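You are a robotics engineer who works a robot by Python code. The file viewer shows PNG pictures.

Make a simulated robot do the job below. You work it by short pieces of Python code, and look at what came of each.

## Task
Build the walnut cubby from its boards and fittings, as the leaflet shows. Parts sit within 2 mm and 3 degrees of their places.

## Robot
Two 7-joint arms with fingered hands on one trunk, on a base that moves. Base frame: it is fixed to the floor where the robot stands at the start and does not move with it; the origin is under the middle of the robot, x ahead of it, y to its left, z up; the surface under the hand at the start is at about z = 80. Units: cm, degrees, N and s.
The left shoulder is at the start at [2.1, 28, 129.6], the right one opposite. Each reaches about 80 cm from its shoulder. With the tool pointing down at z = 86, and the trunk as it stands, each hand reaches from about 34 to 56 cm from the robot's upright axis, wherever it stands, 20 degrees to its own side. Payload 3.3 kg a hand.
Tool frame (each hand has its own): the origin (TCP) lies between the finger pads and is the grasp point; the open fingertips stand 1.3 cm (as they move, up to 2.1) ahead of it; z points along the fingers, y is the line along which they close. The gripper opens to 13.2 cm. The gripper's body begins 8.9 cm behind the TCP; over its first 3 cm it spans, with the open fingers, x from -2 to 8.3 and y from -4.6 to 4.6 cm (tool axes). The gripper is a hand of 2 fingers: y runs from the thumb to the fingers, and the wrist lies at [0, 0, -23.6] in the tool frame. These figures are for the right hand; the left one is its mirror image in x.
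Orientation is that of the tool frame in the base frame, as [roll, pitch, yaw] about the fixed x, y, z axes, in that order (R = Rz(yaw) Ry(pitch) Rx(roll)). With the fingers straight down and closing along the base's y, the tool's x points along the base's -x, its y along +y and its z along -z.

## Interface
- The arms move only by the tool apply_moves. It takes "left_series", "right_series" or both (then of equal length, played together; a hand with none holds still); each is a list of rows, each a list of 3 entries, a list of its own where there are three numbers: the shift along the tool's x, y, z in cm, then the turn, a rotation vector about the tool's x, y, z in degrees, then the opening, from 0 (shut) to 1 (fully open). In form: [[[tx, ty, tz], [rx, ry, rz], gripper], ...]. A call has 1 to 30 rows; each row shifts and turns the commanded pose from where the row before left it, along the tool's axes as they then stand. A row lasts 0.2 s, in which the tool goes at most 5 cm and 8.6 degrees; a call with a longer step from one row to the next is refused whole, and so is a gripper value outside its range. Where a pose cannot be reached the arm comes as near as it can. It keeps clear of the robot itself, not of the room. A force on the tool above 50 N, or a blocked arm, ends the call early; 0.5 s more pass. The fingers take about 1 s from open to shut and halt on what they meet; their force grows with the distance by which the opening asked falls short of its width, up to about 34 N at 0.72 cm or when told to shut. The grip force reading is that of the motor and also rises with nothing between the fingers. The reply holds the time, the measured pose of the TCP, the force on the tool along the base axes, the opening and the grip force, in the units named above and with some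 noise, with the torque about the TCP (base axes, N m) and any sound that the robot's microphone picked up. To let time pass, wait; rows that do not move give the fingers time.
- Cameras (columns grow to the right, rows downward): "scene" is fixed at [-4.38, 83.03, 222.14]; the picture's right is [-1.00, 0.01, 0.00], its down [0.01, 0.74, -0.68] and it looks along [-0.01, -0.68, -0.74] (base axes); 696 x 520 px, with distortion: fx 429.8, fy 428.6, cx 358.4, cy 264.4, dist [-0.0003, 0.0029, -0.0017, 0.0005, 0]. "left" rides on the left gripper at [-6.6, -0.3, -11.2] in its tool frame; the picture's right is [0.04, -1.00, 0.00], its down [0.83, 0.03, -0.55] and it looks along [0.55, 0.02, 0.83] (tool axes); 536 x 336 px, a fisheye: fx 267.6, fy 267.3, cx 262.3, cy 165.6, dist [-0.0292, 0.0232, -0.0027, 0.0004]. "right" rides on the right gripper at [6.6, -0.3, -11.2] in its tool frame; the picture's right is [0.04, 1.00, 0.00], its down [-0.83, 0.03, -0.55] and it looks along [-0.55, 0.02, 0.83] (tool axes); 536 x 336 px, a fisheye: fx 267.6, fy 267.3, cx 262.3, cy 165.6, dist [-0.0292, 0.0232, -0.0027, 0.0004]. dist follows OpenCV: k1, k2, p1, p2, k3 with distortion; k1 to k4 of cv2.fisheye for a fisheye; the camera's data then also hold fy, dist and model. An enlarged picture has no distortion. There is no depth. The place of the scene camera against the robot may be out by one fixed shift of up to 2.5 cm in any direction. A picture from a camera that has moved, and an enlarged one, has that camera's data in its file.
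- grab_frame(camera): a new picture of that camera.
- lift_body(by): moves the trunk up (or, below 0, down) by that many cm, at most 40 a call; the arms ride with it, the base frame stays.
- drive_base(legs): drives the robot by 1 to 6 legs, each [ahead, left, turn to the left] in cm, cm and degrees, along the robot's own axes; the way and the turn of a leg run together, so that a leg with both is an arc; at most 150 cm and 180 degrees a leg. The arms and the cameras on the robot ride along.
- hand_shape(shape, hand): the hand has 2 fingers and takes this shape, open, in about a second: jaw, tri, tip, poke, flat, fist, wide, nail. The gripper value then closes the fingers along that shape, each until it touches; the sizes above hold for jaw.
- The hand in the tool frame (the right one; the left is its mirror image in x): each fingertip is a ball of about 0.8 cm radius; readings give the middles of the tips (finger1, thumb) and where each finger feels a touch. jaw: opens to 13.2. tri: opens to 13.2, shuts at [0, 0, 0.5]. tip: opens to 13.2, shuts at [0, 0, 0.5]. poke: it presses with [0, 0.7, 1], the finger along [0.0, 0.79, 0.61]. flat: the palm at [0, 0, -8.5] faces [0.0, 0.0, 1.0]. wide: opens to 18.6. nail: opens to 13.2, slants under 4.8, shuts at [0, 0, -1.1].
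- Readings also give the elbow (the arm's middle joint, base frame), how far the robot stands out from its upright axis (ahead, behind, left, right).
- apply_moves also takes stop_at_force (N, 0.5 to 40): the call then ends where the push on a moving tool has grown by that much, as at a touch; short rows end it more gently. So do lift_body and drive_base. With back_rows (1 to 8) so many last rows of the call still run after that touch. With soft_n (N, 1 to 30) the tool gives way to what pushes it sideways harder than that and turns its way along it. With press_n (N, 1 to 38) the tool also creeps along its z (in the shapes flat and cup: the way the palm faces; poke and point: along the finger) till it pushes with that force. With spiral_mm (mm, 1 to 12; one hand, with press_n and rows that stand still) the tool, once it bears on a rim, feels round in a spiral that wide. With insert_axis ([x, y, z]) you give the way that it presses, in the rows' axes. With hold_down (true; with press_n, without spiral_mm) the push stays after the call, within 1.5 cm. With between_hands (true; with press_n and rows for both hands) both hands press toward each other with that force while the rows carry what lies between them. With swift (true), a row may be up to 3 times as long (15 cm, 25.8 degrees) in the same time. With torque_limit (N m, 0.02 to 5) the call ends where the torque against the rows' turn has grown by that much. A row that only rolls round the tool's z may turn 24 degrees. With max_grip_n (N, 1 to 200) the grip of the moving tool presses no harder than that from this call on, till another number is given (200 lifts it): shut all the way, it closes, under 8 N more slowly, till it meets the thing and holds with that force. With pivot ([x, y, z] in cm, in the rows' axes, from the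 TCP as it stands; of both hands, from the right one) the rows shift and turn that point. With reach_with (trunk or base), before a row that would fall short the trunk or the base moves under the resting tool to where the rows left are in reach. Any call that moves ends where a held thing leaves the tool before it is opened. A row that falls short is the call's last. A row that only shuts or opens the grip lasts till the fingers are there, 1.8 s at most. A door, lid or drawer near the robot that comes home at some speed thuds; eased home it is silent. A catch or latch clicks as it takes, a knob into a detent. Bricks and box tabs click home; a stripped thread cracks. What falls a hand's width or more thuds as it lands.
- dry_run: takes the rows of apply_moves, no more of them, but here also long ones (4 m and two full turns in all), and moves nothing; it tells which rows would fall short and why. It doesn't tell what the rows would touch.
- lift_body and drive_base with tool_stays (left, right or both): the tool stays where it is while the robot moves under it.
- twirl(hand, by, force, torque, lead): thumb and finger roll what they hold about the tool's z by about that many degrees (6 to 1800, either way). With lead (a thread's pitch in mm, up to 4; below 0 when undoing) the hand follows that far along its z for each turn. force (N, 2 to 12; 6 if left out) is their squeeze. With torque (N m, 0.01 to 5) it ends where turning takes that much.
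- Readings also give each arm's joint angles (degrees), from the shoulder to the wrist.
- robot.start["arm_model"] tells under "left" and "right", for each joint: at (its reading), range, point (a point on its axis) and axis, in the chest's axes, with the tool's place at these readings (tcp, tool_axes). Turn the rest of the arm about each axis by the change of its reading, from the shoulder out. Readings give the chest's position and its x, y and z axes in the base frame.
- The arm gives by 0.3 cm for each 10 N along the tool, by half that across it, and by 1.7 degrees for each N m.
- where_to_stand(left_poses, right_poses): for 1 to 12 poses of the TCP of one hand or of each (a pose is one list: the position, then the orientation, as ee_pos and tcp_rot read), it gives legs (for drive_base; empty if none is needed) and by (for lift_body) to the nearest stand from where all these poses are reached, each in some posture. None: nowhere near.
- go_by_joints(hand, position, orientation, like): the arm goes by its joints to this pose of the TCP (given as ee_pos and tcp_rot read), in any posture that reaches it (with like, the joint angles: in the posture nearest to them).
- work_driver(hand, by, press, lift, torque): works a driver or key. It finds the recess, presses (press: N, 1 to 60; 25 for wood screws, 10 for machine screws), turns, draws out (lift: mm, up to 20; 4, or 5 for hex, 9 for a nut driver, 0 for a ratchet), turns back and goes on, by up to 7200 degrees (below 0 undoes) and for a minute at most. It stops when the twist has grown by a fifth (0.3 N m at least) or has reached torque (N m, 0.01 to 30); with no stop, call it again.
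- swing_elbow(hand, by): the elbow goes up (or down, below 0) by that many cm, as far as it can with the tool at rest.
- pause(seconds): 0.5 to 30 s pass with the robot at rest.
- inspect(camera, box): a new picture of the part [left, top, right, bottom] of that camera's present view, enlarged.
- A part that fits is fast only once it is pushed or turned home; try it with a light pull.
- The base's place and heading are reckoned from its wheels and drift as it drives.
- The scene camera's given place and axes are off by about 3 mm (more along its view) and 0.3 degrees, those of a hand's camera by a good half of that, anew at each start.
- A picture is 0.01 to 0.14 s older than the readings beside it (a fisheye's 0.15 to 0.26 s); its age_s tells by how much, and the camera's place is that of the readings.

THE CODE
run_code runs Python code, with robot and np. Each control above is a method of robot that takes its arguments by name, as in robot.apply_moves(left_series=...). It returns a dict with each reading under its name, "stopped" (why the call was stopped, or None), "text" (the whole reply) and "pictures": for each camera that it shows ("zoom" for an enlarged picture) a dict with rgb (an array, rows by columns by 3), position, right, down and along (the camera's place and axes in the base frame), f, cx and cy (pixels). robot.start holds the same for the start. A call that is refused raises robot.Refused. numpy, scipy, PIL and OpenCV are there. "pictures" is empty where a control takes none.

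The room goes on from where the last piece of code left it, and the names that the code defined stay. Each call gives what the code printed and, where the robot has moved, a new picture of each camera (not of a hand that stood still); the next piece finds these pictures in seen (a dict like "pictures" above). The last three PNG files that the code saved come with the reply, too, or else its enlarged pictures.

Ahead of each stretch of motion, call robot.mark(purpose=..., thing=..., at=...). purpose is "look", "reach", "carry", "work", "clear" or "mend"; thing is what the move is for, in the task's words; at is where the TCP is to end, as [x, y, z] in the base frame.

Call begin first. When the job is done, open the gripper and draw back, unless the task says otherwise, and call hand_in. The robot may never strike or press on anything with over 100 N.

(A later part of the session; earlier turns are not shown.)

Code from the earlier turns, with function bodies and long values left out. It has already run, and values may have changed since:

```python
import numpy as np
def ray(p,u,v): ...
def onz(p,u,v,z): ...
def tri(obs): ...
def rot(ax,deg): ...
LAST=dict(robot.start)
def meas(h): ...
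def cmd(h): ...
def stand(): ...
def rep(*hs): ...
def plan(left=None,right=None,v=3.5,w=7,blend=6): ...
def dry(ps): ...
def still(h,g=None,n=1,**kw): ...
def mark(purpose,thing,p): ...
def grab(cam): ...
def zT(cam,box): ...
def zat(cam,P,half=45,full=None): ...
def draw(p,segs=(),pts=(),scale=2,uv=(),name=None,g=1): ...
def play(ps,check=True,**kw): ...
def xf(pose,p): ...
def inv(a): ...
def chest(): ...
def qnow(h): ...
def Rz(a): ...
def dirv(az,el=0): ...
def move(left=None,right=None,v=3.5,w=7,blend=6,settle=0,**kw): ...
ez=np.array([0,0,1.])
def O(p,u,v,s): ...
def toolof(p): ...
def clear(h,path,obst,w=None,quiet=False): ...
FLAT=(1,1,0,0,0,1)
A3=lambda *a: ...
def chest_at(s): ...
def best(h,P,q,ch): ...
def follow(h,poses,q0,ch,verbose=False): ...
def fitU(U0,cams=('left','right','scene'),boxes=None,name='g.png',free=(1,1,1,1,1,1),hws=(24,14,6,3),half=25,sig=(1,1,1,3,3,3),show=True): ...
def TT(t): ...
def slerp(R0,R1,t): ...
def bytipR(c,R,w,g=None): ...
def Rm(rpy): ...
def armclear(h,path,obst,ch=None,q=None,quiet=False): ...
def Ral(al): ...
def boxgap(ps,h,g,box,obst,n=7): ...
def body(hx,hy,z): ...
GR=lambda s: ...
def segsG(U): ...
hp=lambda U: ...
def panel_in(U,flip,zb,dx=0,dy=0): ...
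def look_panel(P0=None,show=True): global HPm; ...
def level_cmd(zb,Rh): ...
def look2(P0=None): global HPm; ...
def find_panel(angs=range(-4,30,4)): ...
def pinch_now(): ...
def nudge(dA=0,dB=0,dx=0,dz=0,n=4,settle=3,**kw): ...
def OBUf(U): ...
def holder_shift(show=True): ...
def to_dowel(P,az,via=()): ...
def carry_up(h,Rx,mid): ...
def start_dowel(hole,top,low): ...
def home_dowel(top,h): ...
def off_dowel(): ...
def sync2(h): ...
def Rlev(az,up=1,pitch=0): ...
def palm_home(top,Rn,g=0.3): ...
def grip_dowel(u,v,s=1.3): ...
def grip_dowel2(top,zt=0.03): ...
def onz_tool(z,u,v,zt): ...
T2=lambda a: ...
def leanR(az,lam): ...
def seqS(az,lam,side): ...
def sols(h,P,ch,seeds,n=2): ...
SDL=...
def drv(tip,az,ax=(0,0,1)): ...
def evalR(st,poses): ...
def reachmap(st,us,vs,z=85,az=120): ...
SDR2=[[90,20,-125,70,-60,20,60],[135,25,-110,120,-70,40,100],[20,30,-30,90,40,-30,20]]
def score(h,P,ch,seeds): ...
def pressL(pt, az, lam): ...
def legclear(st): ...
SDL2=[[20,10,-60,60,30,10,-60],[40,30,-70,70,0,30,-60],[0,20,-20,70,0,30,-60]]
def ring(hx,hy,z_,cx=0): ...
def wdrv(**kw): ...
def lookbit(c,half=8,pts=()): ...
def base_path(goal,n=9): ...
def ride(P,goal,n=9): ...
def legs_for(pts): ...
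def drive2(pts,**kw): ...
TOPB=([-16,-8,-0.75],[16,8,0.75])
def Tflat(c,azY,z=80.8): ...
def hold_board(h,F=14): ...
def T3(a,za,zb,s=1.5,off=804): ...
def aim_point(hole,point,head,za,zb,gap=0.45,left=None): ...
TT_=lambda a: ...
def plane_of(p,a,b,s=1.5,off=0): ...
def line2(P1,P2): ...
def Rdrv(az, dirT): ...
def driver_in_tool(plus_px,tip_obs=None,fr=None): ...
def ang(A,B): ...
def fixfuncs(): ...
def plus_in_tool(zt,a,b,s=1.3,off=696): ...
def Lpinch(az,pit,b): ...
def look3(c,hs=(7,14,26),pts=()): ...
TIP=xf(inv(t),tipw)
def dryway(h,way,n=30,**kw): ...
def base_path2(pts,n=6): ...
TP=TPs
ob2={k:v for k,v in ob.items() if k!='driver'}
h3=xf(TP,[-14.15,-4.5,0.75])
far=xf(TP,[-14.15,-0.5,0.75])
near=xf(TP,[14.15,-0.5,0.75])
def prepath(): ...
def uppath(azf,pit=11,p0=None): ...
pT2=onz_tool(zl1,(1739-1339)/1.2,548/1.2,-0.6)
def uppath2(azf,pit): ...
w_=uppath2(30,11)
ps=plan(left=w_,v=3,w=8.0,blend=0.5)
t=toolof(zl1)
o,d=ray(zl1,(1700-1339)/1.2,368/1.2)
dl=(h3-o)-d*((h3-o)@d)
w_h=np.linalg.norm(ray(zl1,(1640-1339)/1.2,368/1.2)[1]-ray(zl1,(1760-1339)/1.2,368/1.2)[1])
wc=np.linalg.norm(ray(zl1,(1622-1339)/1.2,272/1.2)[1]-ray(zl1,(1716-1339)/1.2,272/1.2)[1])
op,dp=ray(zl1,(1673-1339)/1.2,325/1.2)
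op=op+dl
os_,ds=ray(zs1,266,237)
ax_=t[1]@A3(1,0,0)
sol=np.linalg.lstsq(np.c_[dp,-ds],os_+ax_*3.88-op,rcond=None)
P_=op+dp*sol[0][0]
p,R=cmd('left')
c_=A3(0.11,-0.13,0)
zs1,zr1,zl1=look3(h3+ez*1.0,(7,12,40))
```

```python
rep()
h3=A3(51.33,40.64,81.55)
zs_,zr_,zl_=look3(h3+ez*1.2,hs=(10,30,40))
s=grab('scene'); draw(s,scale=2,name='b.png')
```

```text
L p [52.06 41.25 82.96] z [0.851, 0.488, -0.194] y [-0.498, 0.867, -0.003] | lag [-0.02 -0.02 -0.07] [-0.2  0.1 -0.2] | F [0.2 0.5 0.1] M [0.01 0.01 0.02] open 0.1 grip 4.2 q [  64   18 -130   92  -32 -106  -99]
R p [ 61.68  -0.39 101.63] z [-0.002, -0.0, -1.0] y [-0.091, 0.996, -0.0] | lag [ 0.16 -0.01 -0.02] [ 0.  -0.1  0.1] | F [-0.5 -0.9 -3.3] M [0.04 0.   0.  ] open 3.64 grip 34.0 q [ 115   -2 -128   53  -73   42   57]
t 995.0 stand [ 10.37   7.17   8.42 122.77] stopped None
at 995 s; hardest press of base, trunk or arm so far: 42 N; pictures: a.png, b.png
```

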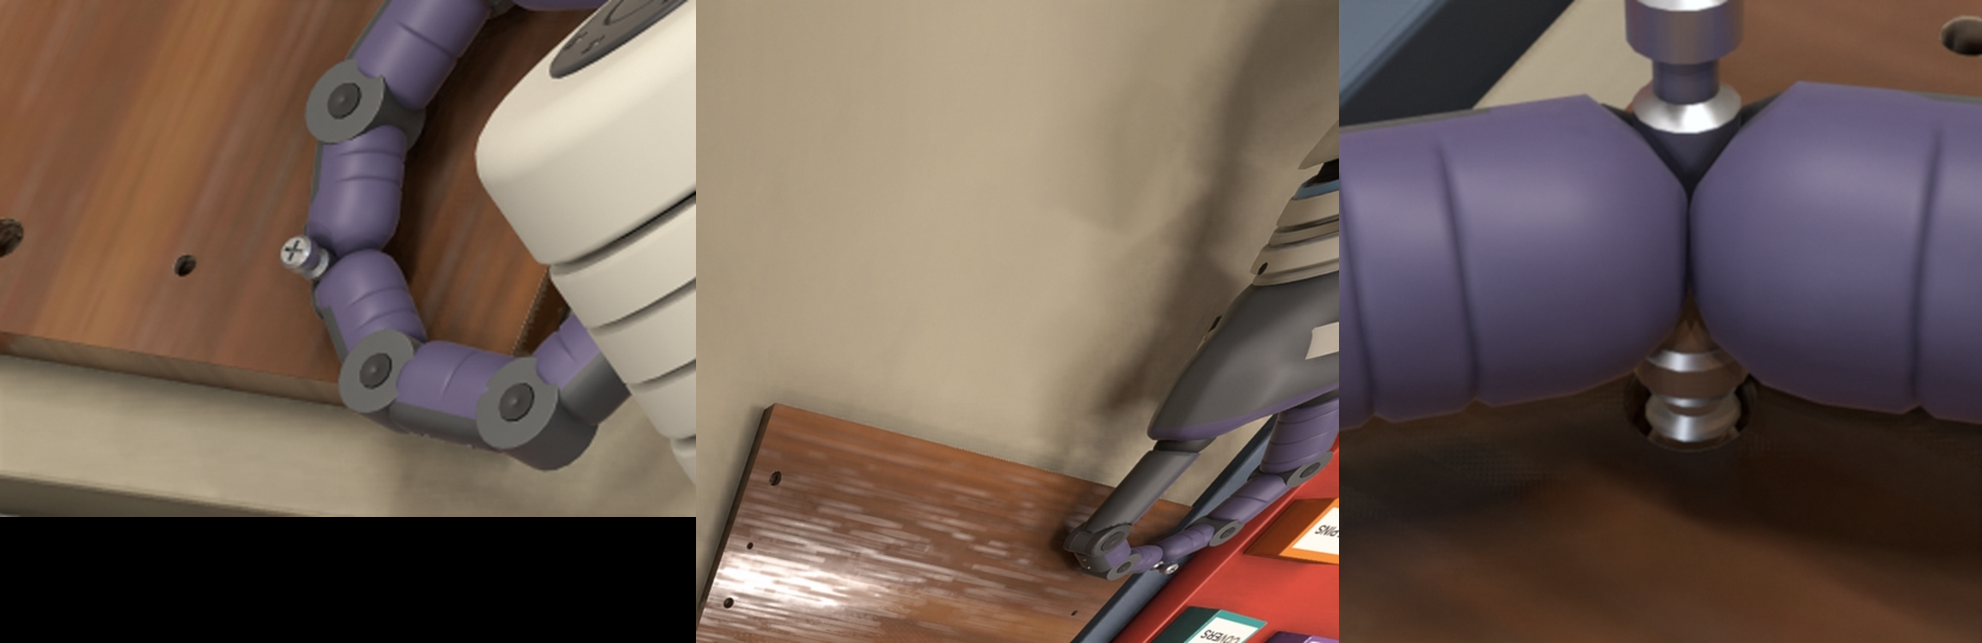

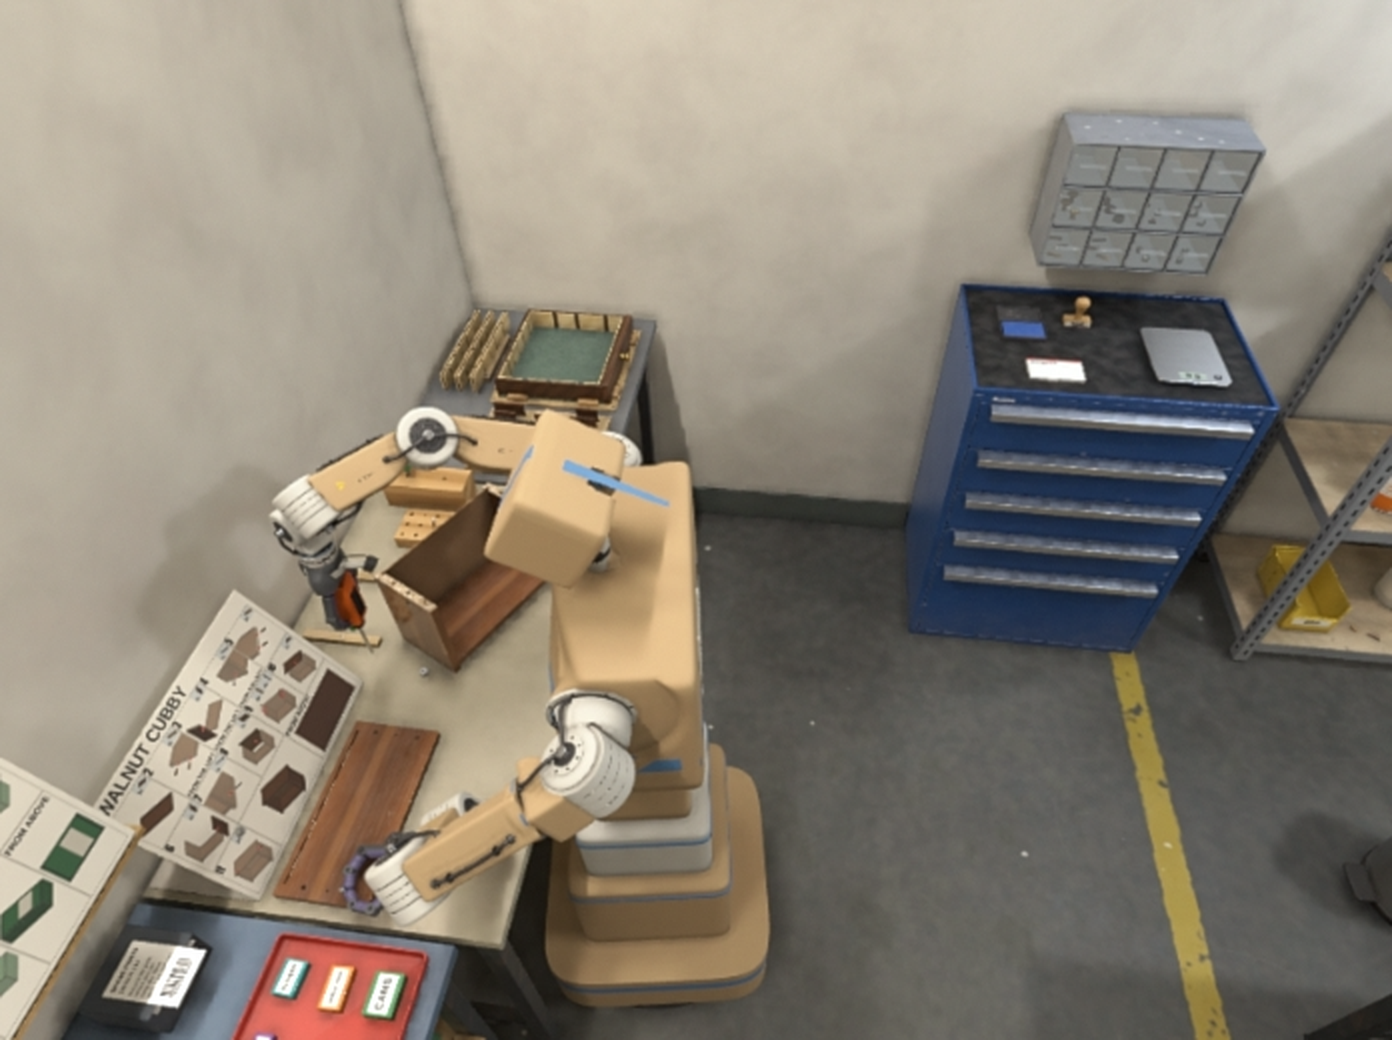

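```python
p,R=cmd('left')
mark('clear','cam bolt',p)
r=move(left=[(p-ez*0.15,R)],v=0.2)
rep('left')
zl0=zat('left',[h3+ez*1.2],40)
r=still('left',0.2,n=2); rep('left')
zs_,zr_,zl_=look3(h3+ez*1.2,hs=(10,30,50))
```

```text
>> hardest press of base, trunk or arm so far: 42 N
L p [52.04 41.24 82.8 ] z [0.852, 0.486, -0.194] y [-0.496, 0.868, -0.003] | lag [-0.04 -0.03 -0.08] [-0.2  0.1 -0.3] | F [0.4 0.2 1.2] M [-0.    0.01 -0.03] open 0.1 grip 3.7 q [  64   18 -130   92  -32 -106  -99]
t 995.6 stand [ 10.37   7.17   8.42 122.77] stopped None
>> hardest press of base, trunk or arm so far: 42 N
L p [52.04 41.24 82.8 ] z [0.851, 0.488, -0.194] y [-0.498, 0.867, -0.003] | lag [-0.04 -0.03 -0.08] [-0.2  0.1 -0.2] | F [-0.7  0.   0.2] M [0. 0. 0.] open 2.59 grip 0.1 q [  64   18 -130   92  -32 -106  -99]
t 997.2 stand [ 10.37   7.17   8.42 122.77] stopped None
at 997 s; hardest press of base, trunk or arm so far: 42 N; pictures: scene, left, a.png
```

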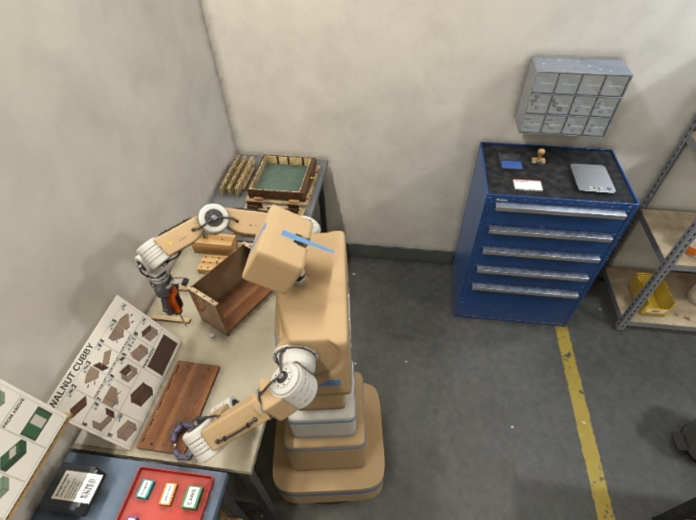

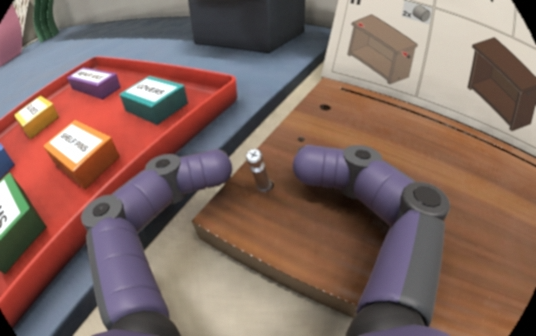

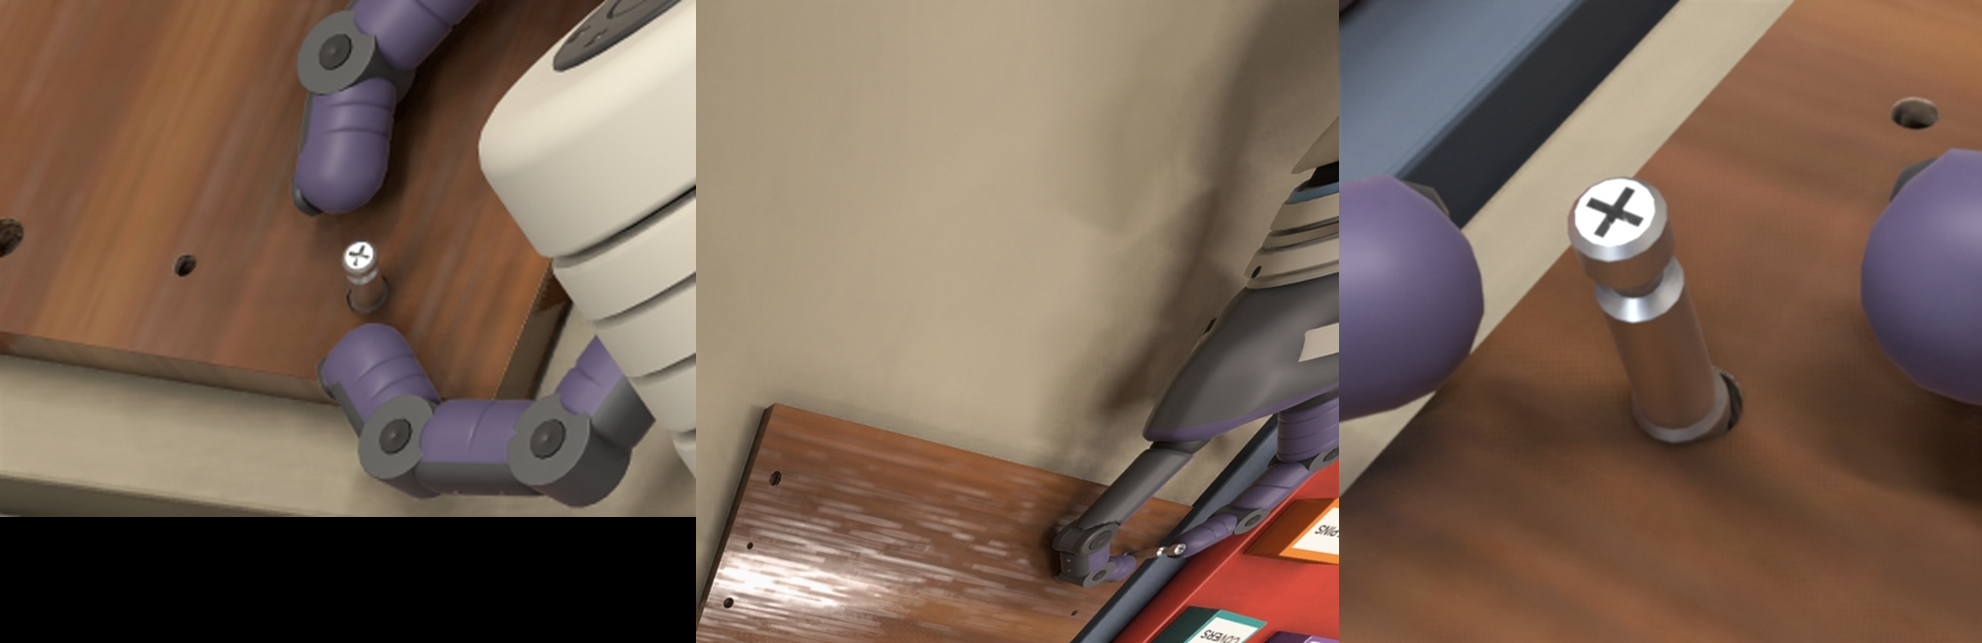

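```python
hd,e=tri([O(zs_,360,252,1.0),O(zl_,1618-1339,212,1.2)]); print('head S+L',hd,e)
hd2,e=tri([O(zs_,360,252,1.0),O(zl_,1618-1339,212,1.2),O(zr_,1178-696,549,1.2)]); print('head 3',hd2,e)
print('hole S',onz(zs_,367,295,81.55),'hole L',onz(zl_,(1690-1339)/1.2,405/1.2,81.55))
print('far S',onz(zs_,185,265,81.55),'far L',onz(zl_,(1915-1339)/1.2,112/1.2,81.55))
for z in (84.2,84.3,84.4): print(z,onz(zs_,360,252,z),onz(zl_,(1618-1339)/1.2,212/1.2,z))
print(TIP, far, near)
```

```text
head S+L [50.73 40.66 84.22] [0.119, 0.119]
head 3 [50.76 40.64 84.13] [0.105, 0.147, 0.066]
hole S [51.35 40.72 81.55] hole L [51.65 40.63 81.55]
far S [55.36 40.58 81.55] far L [55.74 40.49 81.55]
84.2 [50.62 40.72 84.2 ] [50.89 40.66 84.2 ]
84.3 [50.57 40.75 84.3 ] [50.8 40.6 84.3]
84.4 [50.52 40.78 84.4 ] [50.71 40.54 84.4 ]
[ 0.03  0.04 13.08] [55.33 40.54 81.55] [54.63 12.25 81.55]
at 997 s; hardest press of base, trunk or arm so far: 42 N; pictures: none, as the robot has not moved
```

```python
HEAD2=A3(50.6,40.73,84.25); AX2=HEAD2-A3(51.35,40.7,81.55); AX2/=np.linalg.norm(AX2); print(AX2)
PH=pressL((51,28),-25,52); print(PH)
p,R=cmd('left')
S10=(10.3,15,44,122.8)
print('hold now',sols('left',PH,chest(),list(SDL)+list(SDL2),4))
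print('hold S10',sols('left',PH,chest_at(S10),list(SDL)+list(SDL2),4))
for az in (100,115,130,145):
    print(az,'pick',sols('right',drv(HEAD2+AX2*0.5,az,AX2),chest_at(S10),SDR2,1),'far',sols('right',drv(far+ez*4.3,az),chest_at(S10),SDR2,1),'far end',sols('right',drv(far+ez*2.6,az),chest_at(S10),SDR2,1))
# roll path
def rollpath(P0,P1,sgn,n=8):
    z0,z1=P0[1][:,2],P1[1][:,2]; c=np.cross(z0,z1); dR=rot(c,np.degrees(np.arctan2(np.linalg.norm(c),z0@z1)))
    M=(dR@P0[1]).T@P1[1]; a=np.degrees(np.arctan2(M[1,0],M[0,0]))
    if a*sgn<0: a+=360*sgn
    out=[]
    for t_ in np.linspace(0,1,n+1)[1:]:
        out.append((P0[0]*(1-t_)+P1[0]*t_,slerp(np.eye(3),dR,t_)@P0[1]@Rz(a*t_)))
    return out,a
for sgn in (1,-1):
    w_,a=rollpath((p+A3(-0.5,0,7),R),(PH[0]+ez*7,PH[1]),sgn); print(sgn,a,follow('left',w_,qnow('left'),chest(),True))
```

```text
[-0.27  0.01  0.96]
(array([50.64, 28.17, 82.66]), array([[ 0.56, -0.42,  0.71],
       [-0.26, -0.91, -0.33],
       [ 0.79, -0.  , -0.62]]))
hold now [([-1, 18, -15, 111, -34, -44, -62], 33, 9), ([-1, 15, -12, 111, -36, -45, -64], 33, 8)]
hold S10 [([51, -4, -85, 69, -22, -23, -34], 19, 7), ([54, -4, -90, 69, -20, -21, -29], 19, 8)]
100 pick [([113, -15, -120, 69, -74, 20, 115], 8, 9)] far [([110, -9, -135, 44, -68, 47, 90], 12, 11)] far end [([108, -9, -133, 44, -68, 44, 89], 14, 11)]
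115 pick [([114, -15, -121, 69, -74, 21, 101], 8, 9)] far [([111, -9, -135, 45, -67, 47, 75], 12, 11)] far end [([108, -9, -133, 44, -68, 44, 74], 14, 11)]
130 pick [([114, -15, -121, 69, -73, 21, 87], 8, 9)] far [([109, -10, -133, 42, -71, 46, 57], 13, 11)] far end [([107, -9, -132, 42, -70, 43, 57], 14, 11)]
145 pick [([114, -15, -121, 69, -73, 22, 72], 8, 9)] far [([109, -10, -133, 41, -71, 46, 41], 13, 11)] far end [([108, -9, -133, 44, -68, 44, 44], 14, 11)]
    [51.5 39.6 89.9] [  78   24 -134  114  -15 -107 -143] e0.0 m8 gap6.1
    [51.3 38.  89.8] [  75   28 -124  117  -36 -102 -158] e0.0 m13 gap5.4
    [51.2 36.4 89.8] [  64   31 -102  118  -76  -99 -163] e0.0 m7 gap5.3
    [51.1 34.7 89.8] [  74   26 -113  121  -82  -91 -172] e0.3 m0 gap5.9
    [51.  33.1 89.7] [  96    0 -147  123  -78  -80 -159] e1.4 m0 gap6.3
    [50.9 31.4 89.7] [ 125   -6 -147  133   -4  -54 -172] e30.7 m0 gap4.3
    [50.8 29.8 89.7] [ 132   -8 -147  131    3  -38 -172] e38.8 m0 gap5.8
    [50.6 28.2 89.7] [ 138  -18 -147  129    8  -28 -172] e44.6 m0 gap3.4
1 205.14491746510112 (array([44.6,  0. ,  3.4]), array([ 137.73,  -18.39, -147.  ,  128.81,    7.98,  -27.75, -172.  ]))
    [51.5 39.6 89.9] [  79   23 -138  114  -10 -106 -100] e0.0 m8 gap6.1
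    [51.3 38.  89.8] [  79   26 -131  118  -25 -101  -72] e0.0 m13 gap5.4
    [51.2 36.4 89.8] [  79   28 -125  121  -44  -96  -40] e0.0 m19 gap5.3
    [51.1 34.7 89.8] [  83   25 -125  122  -63  -89   -1] e0.0 m21 gap5.8
    [51.  33.1 89.7] [  98    2 -147  124  -65  -80   53] e2.2 m0 gap6.2
    [50.9 31.4 89.7] [ 121    4 -147  142   21  -63   25] e27.3 m0 gap1.1
    [50.8 29.8 89.7] [  1  15 -10 125 -41 -58 -74] e0.0 m19 gap7.3
    [50.6 28.2 89.7] [  8  19 -10 122 -60 -53 -35] e0.0 m22 gap9.0
-1 -154.85508253489888 (array([27.3,  0. ,  1.1]), array([  7.99,  18.56,  -9.95, 121.88, -59.82, -52.92, -35.35]))
at 997 s; hardest press of base, trunk or arm so far: 42 N; pictures: none, as the robot has not moved
```

```python
def holdA(pt,az,pit):
    R_=Rlev(az,1,pit)
    if R_[2,0]>0: R_=R_@Rz(180)
    return (A3(pt[0],pt[1],81.55+0.8)-R_[:,2]*0.5,R_)
p,R=cmd('left'); print(R)
s0=np.array(stand())
for pt in [(50.5,30.5)]:
  for az in (-25,-10,5):
    for pit in (25,40,55):
        P=holdA(pt,az,pit); P1=(P[0]+ez*4,P[1])
        way=[(p*(1-t_)+P1[0]*t_+ez*4*(1-t_),slerp(R,P1[1],t_)) for t_ in np.linspace(0,1,5)]
        w0,q=follow('left',way,qnow('left'),chest()); out=[w0.tolist()]
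        for st in [(9.8,9.5,32,122.8),S10]:
            q,e,m_,g=best('left',P1 if st is not S10 else P,q,chest_at(st)); out.append((round(e,1),round(m_),round(g)))
        print(pt,az,pit,out,np.round(q).astype(int))
```

```text
[[-0.16 -0.5   0.85]
 [-0.1   0.87  0.49]
 [-0.98 -0.   -0.19]]
(50.5, 30.5) -25 25 [[21.3, 0.0, 5.3], (np.float64(40.2), 0, 9), (np.float64(51.5), 0, 9)] [ 101  -23 -147   77   23  -77  -39]
(50.5, 30.5) -25 40 [[56.4, 0.0, 2.9], (np.float64(47.9), 0, 5), (np.float64(0.0), 8, 11)] [  83  -14 -139   72    3  -14 -161]
(50.5, 30.5) -25 55 [[0.6, 0.0, 6.9], (np.float64(0.0), 19, 15), (np.float64(0.0), 5, 10)] [  82  -18 -120   62  -28   -4 -166]
(50.5, 30.5) -10 25 [[4.1, 0.0, 5.3], (np.float64(0.1), 0, 11), (np.float64(0.0), 3, 9)] [  71  -13 -143   74   24  -38 -169]
(50.5, 30.5) -10 40 [[3.4, 0.0, 5.8], (np.float64(0.0), 19, 13), (np.float64(0.0), 9, 10)] [  78  -14 -128   76   -9  -32 -157]
(50.5, 30.5) -10 55 [[0.0, 6.9, 6.7], (np.float64(0.0), 25, 14), (np.float64(0.0), 6, 9)] [  74  -17 -106   63  -40  -24 -163]
(50.5, 30.5) 5 25 [[0.0, 6.9, 3.7], (np.float64(0.0), 8, 8), (np.float64(0.0), 4, 6)] [  67  -19 -138   73   15  -57 -161]
(50.5, 30.5) 5 40 [[0.0, 6.9, 5.3], (np.float64(0.0), 26, 11), (np.float64(0.0), 9, 7)] [  66  -14 -113   74  -18  -50 -160]
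(50.5, 30.5) 5 55 [[8.6, 0.0, 0.3], (np.float64(0.0), 23, 12), (np.float64(0.4), 0, 7)] [  73  -23 -106   60  -46  -33 -146]
at 997 s; hardest press of base, trunk or arm so far: 42 N; pictures: none, as the robot has not moved
```

```python
PH=holdA((50.5,30.0),5,38)
p,R=cmd('left')
way=[(p+A3(0,0,4.5),R,0.24),(PH[0]+ez*3.5,PH[1],0.45)]
ps=plan(left=way,v=3.0,w=6,blend=2.5)
bolt_ob={'bolt':((A3(50.95,40.7,82.9),np.eye(3)),([-0.75,-0.4,-1.4],[0.75,0.4,1.5]))}
clear('left',ps['left'],{**ob2,**bolt_ob}); print(dryway('left',way,v=3.0,w=6,blend=2.5))
print([x[0].round(1).tolist() for x in ps['left']])
```

```text
left {'table': (1.9, 0, [3.0, -0.3, -13.5]), 'top': (1.3, 0, [-0.0, -2.2, 0.5]), 'bolt': (1.2, 0, [-0.0, -2.5, -0.2])}
(10, 'every row is in reach')
[[52.1, 41.3, 83.8], [52.1, 41.2, 85.7], [51.9, 40.0, 87.2], [51.6, 38.3, 87.1], [51.3, 36.6, 86.9], [51.0, 35.0, 86.7], [50.7, 33.3, 86.5], [50.4, 31.7, 86.3], [50.2, 30.5, 86.2], [50.1, 30.0, 86.2]]
at 997 s; hardest press of base, trunk or arm so far: 42 N; pictures: scene
```

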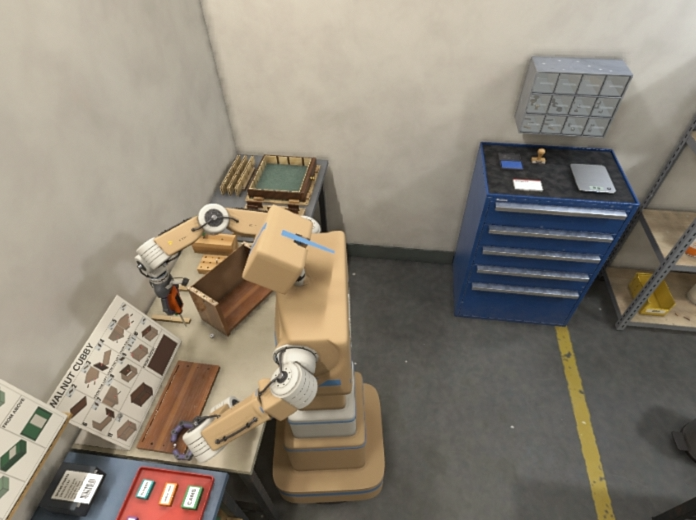

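```python
mark('clear','cam bolt',PH[0]+ez*3.5)
r=play(ps); rep('left')
pts=[(9.8,9.5,32),(10.3,15,44)]
s0=stand(); pr,Rr=meas('right'); path=[]
for st in base_path2(pts):
    dR=Rz(st[2]-s0[2]); P=(A3(st[0],st[1],0)+dR@(pr-A3(s0[0],s0[1],0)),dR@Rr); path.append((*P,0.27)); print(np.round(st,1),legclear(np.array(st)),xf(P,TIP).round(1))
clear('right',path,ob2)
```

```text
>> hardest press of base, trunk or arm so far: 42 N
L p [50.08 30.14 86.07] z [0.787, 0.066, -0.613] y [-0.085, 0.996, -0.002] | lag [-0.03  0.18 -0.09] [-0.1 -0.2 -0.1] | F [-0.1  0.4  0. ] M [-0.02 -0.   -0.02] open 5.88 grip 0.1 q [  69   30 -108  120  -43  -82 -124]
t 999.7 stand [ 10.37   7.17   8.42 122.77] stopped None
[10.3  7.7 13.1] 1.8 [62.   4.4 88.5]
[10.3  8.1 17.9] 1.6 [62.   9.1 88.5]
[10.1  8.6 22.6] 1.9 [61.7 13.8 88.5]
[10.   9.1 27.3] 2.8 [60.9 18.5 88.5]
[ 9.8  9.5 32. ] 4.0 [59.8 23.1 88.5]
[10.  10.6 34.4] 3.9 [59.4 26.3 88.5]
[10.1 11.7 36.8] 3.7 [58.8 29.4 88.5]
[10.2 12.8 39.2] 3.4 [58.1 32.5 88.5]
[10.3 13.9 41.6] 2.9 [57.3 35.6 88.5]
[10.3 15.  44. ] 2.5 [56.4 38.7 88.5]
right {}
at 1000 s; hardest press of base, trunk or arm so far: 42 N; pictures: scene, left
```

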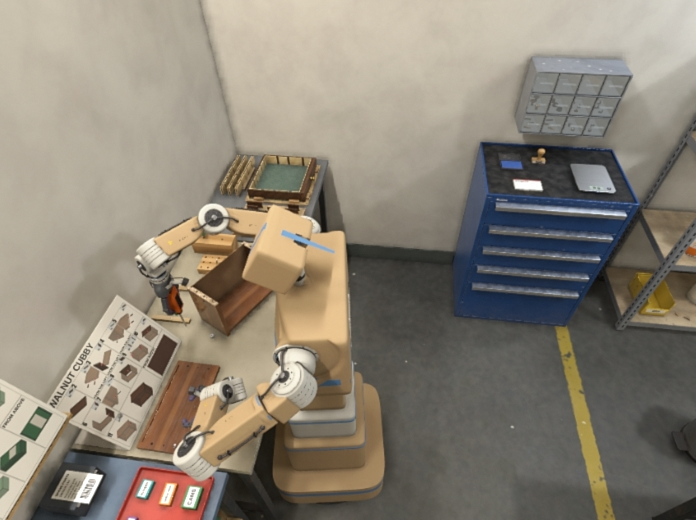

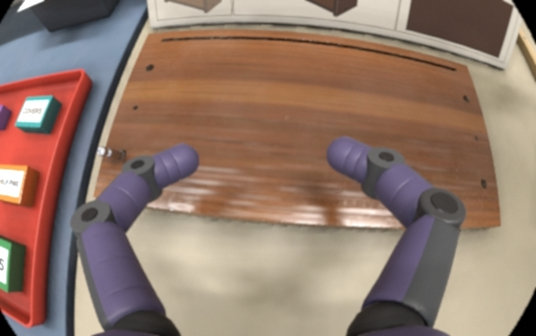

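```python
mark('reach','cam bolt',A3(56.4,38.7,101.6))
r=drive2(pts,tool_stays='left'); rep()
```

```text
>> hardest press of base, trunk or arm so far: 42 N
L p [49.9  30.35 86.05] z [0.787, 0.072, -0.613] y [-0.091, 0.996, -0.0] | lag [0. 0. 0.] [0. 0. 0.] | F [0.1 0.3 0.3] M [ 0.01  0.   -0.03] open 5.88 grip 0.2 q [  77  -18 -117   82  -28  -53 -140]
R p [ 56.35  39.13 101.68] z [-0.002, 0.0, -1.0] y [-0.655, 0.756, 0.002] | lag [0. 0. 0.] [0. 0. 0.] | F [-0.2 -0.3 -2.6] M [-0.01 -0.05  0.03] open 3.64 grip 33.6 q [ 116   -2 -128   54  -73   42   57]
t 1005.7 stand [  9.98  15.79  44.12 122.72] stopped None
at 1006 s; hardest press of base, trunk or arm so far: 42 N; pictures: scene, right, left
```

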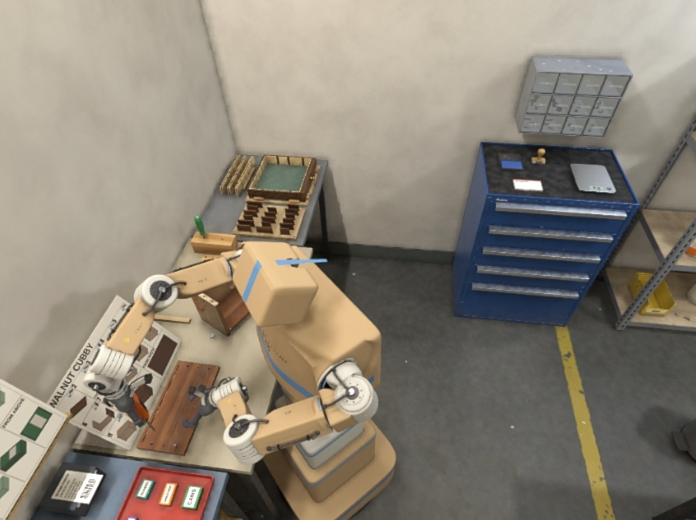

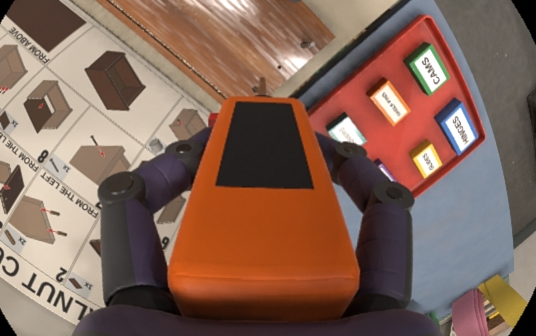

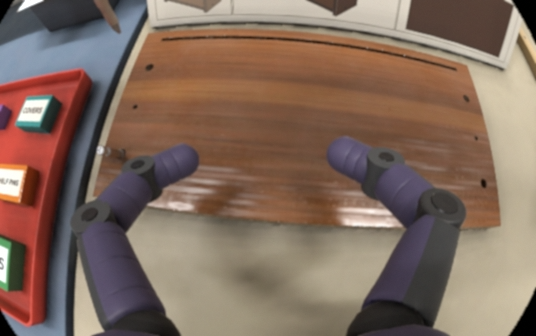

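```python
print(TP,TOPB)
Us_,_=fitU(TP,('scene',),boxes=(TOPB,),free=FLAT,hws=(14,6,3),name='g0.png')
Uh,_=fitU(Us_,('left','right'),boxes=(TOPB,),free=FLAT,hws=(24,14,6,3),name='g.png')
print(Us_[0],Uh[0],np.degrees(np.arctan2(Us_[1][1,1],Us_[1][0,1])),np.degrees(np.arctan2(Uh[1][1,1],Uh[1][0,1])))
zs_,zr_,zl_=look3((HEAD2+far)/2,hs=(14,44,44))
```

```text
(array([55.48, 26.38, 80.8 ]), array([[-0.02,  1.  ,  0.  ],
       [-1.  , -0.02,  0.  ],
       [ 0.  ,  0.  ,  1.  ]])) ([-16, -8, -0.75], [16, 8, 0.75])
fit: d [0.   0.   0.   0.   0.   0.02] inliers 124/124
fit: d [-0.25  0.04  0.    0.    0.   -0.5 ] inliers 71/71
[55.48 26.38 80.8 ] [55.24 26.42 80.8 ] -1.388163091379297 -1.88921978489725
at 1006 s; hardest press of base, trunk or arm so far: 42 N; pictures: g0.png, g.png, a.png
```

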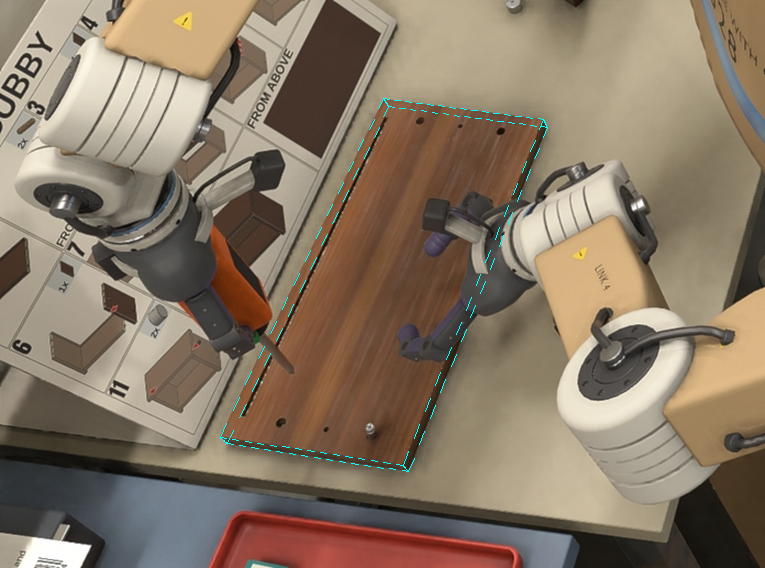

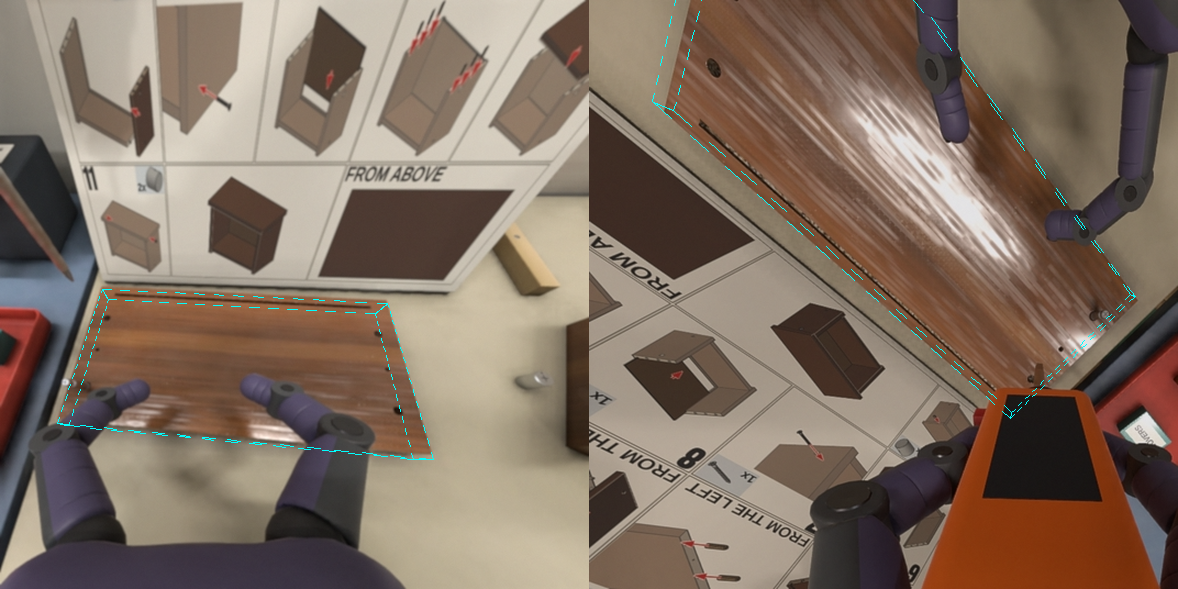

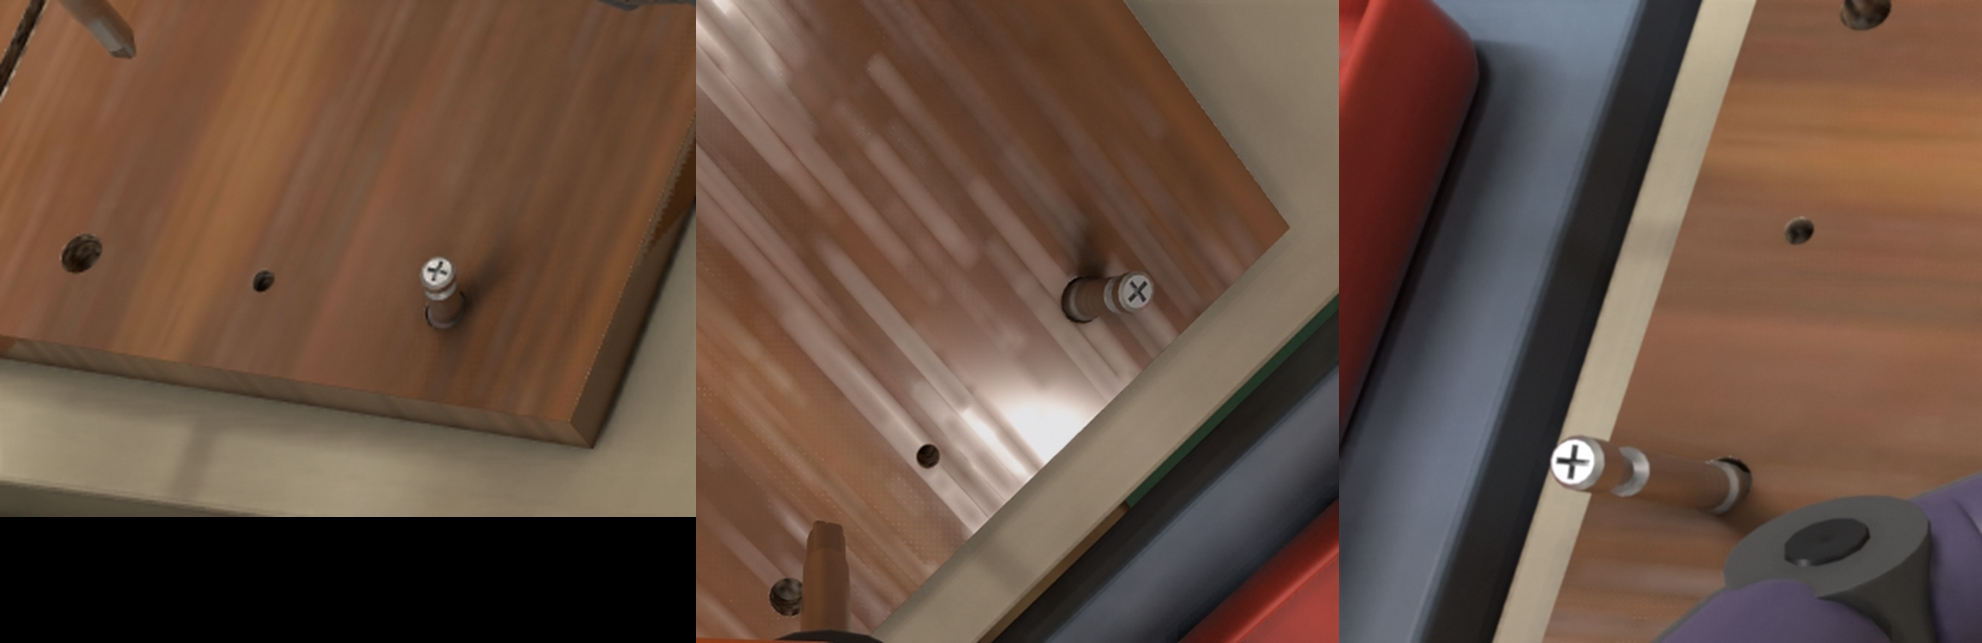

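```python
def P3(a,zs_,zr_,zl_):
    o=[]
    if a[0]: o.append(O(zs_,a[0][0],a[0][1],1.0))
    if a[1]: o.append(O(zr_,a[1][0]-696,a[1][1],1.2))
    if a[2]: o.append(O(zl_,a[2][0]-1339,a[2][1],1.2))
    return o
def rel3(ref,refpix,pix,zs_,zr_,zl_):
    # shift each camera so that it sees the reference point at ref, then triangulate pix
    A=np.zeros((3,3)); b=np.zeros(3); rs=[]
    for r0,r1 in zip(P3(refpix,zs_,zr_,zl_) ,P3(pix,zs_,zr_,zl_)):
        o,d=ray(*r0); sh=ref-(o+d*((ref-o)@d)); o1,d1=ray(*r1); o1=o1+sh
        M=np.eye(3)-np.outer(d1,d1); A+=M; b+=M@o1; rs.append((o1,M))
    X=np.linalg.solve(A,b); return X,[round(float(np.linalg.norm(M@(X-o))),2) for o,M in rs]
fp=((263,281),(928,456),(1799,230)); hp=((438,272),(1136,291),(1573,461)); bp=((445,311),(1083,299),(1729,484))
for nm,a in(('far',fp),('hole',bp)): print(nm,[onz(*o,81.55).round(2) for o in P3(a,zs_,zr_,zl_)])
farR=onz(*P3(fp,zs_,zr_,zl_)[1],81.55)
hd,e=rel3(farR,fp,hp,zs_,zr_,zl_); bs,e2=rel3(farR,fp,bp,zs_,zr_,zl_); print('head',hd,e,'base',bs,e2,(hd-bs)/np.linalg.norm(hd-bs),np.linalg.norm(hd-bs))
print('tip',rel3(farR,((263,281),(928,456),None),((127,52),(826,526),None),zs_,zr_,zl_),xf(meas('right'),TIP))
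```

```text
far [array([55.36, 40.58, 81.55]), array([55.2 , 41.11, 81.55]), array([55.61, 40.81, 81.55])]
hole [array([51.36, 40.72, 81.55]), array([51.2 , 41.23, 81.55]), array([51.57, 40.84, 81.55])]
head [50.48 41.3  84.1 ] [0.01, 0.04, 0.04] base [51.21 41.23 81.47] [0.02, 0.02, 0.02] [-0.27  0.03  0.96] 2.731450581380514
tip (array([56.27, 39.27, 88.72]), [0.06, 0.06]) [56.27 39.14 88.6 ]
at 1006 s; hardest press of base, trunk or arm so far: 42 N; pictures: none, as the robot has not moved
```

```python
HEAD2=hd.copy(); AX2=(hd-bs)/np.linalg.norm(hd-bs)
pl,Rl=cmd('left'); Pl=A3(pl[0],pl[1],82.66+0.45)
off=A3(0,-0.08,-0.05)
wr=[drv(HEAD2+AX2*3.0+off,130,AX2),drv(HEAD2+AX2*0.75+off,130,AX2)]
ps=plan(left=[(Pl,Rl)],right=wr,v=1.6,w=4,blend=1.5); dry(ps)
mark('reach','cam bolt',wr[-1][0])
for h in ps: ps[h]+=[ps[h][-1]]
r=play(ps); rep()
hold_board('left',12)
zs_,zr_,zl_=look3(HEAD2+AX2*0.2,hs=(8,20,30))
```

```text
dry(10): every row is in reach
left fingertips at the last pose, as now bent (base frame): [[53.5, 27.6, 83.4], [53.3, 19.9, 83.4]]
right fingertips at the last pose, as now bent (base frame): [[50.9, 37.4, 96.4], [53.5, 33.1, 97.5]]
>> hardest press of base, trunk or arm so far: 42 N
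>> stopped in row 3 (left hand): the arm was blocked (arm near the robot's body); the commanded pose is now the measured one
L p [49.97 30.34 86.04] z [0.787, 0.072, -0.613] y [-0.091, 0.996, -0.0] | lag [0. 0. 0.] [0. 0. 0.] | F [-0.7 -0.9 -0.5] M [-0.01  0.02  0.01] open 5.88 grip 0.0 q [  77  -18 -117   82  -28  -53 -140]
R p [ 55.64  39.36 101.47] z [0.019, -0.006, -1.0] y [-0.654, 0.757, -0.017] | lag [0. 0. 0.] [0. 0. 0.] | F [ 0.1  0.3 -2.5] M [0.01 0.01 0.04] open 3.64 grip 34.4 q [ 116   -3 -126   55  -74   40   59]
t 1006.7 stand [  9.98  15.78  44.12 122.72] stopped stopped in row 3 (left hand): the arm was blocked (arm near the robot's body); the commanded pose is now the measured one
>> hardest press of base, trunk or arm so far: 42 N
>> stopped in row 3 (left hand): the arm was blocked (arm near the robot's body); the commanded pose is now the measured one
>> hardest press of base, trunk or arm so far: 42 N
L p [49.85 30.51 85.57] z [0.787, 0.072, -0.613] y [-0.091, 0.996, -0.0] | lag [-0.22  0.18  0.16] [ 0. -0.  0.] | F [-0.3  0.4 -0.4] M [ 0.01 -0.02 -0.04] open 5.88 grip 0.0 q [  76  -18 -118   82  -26  -53 -142]
t 1009.1 stand [  9.98  15.78  44.12 122.71] stopped None
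at 1009 s; hardest press of base, trunk or arm so far: 42 N; pictures: scene, right, left, a.png
```

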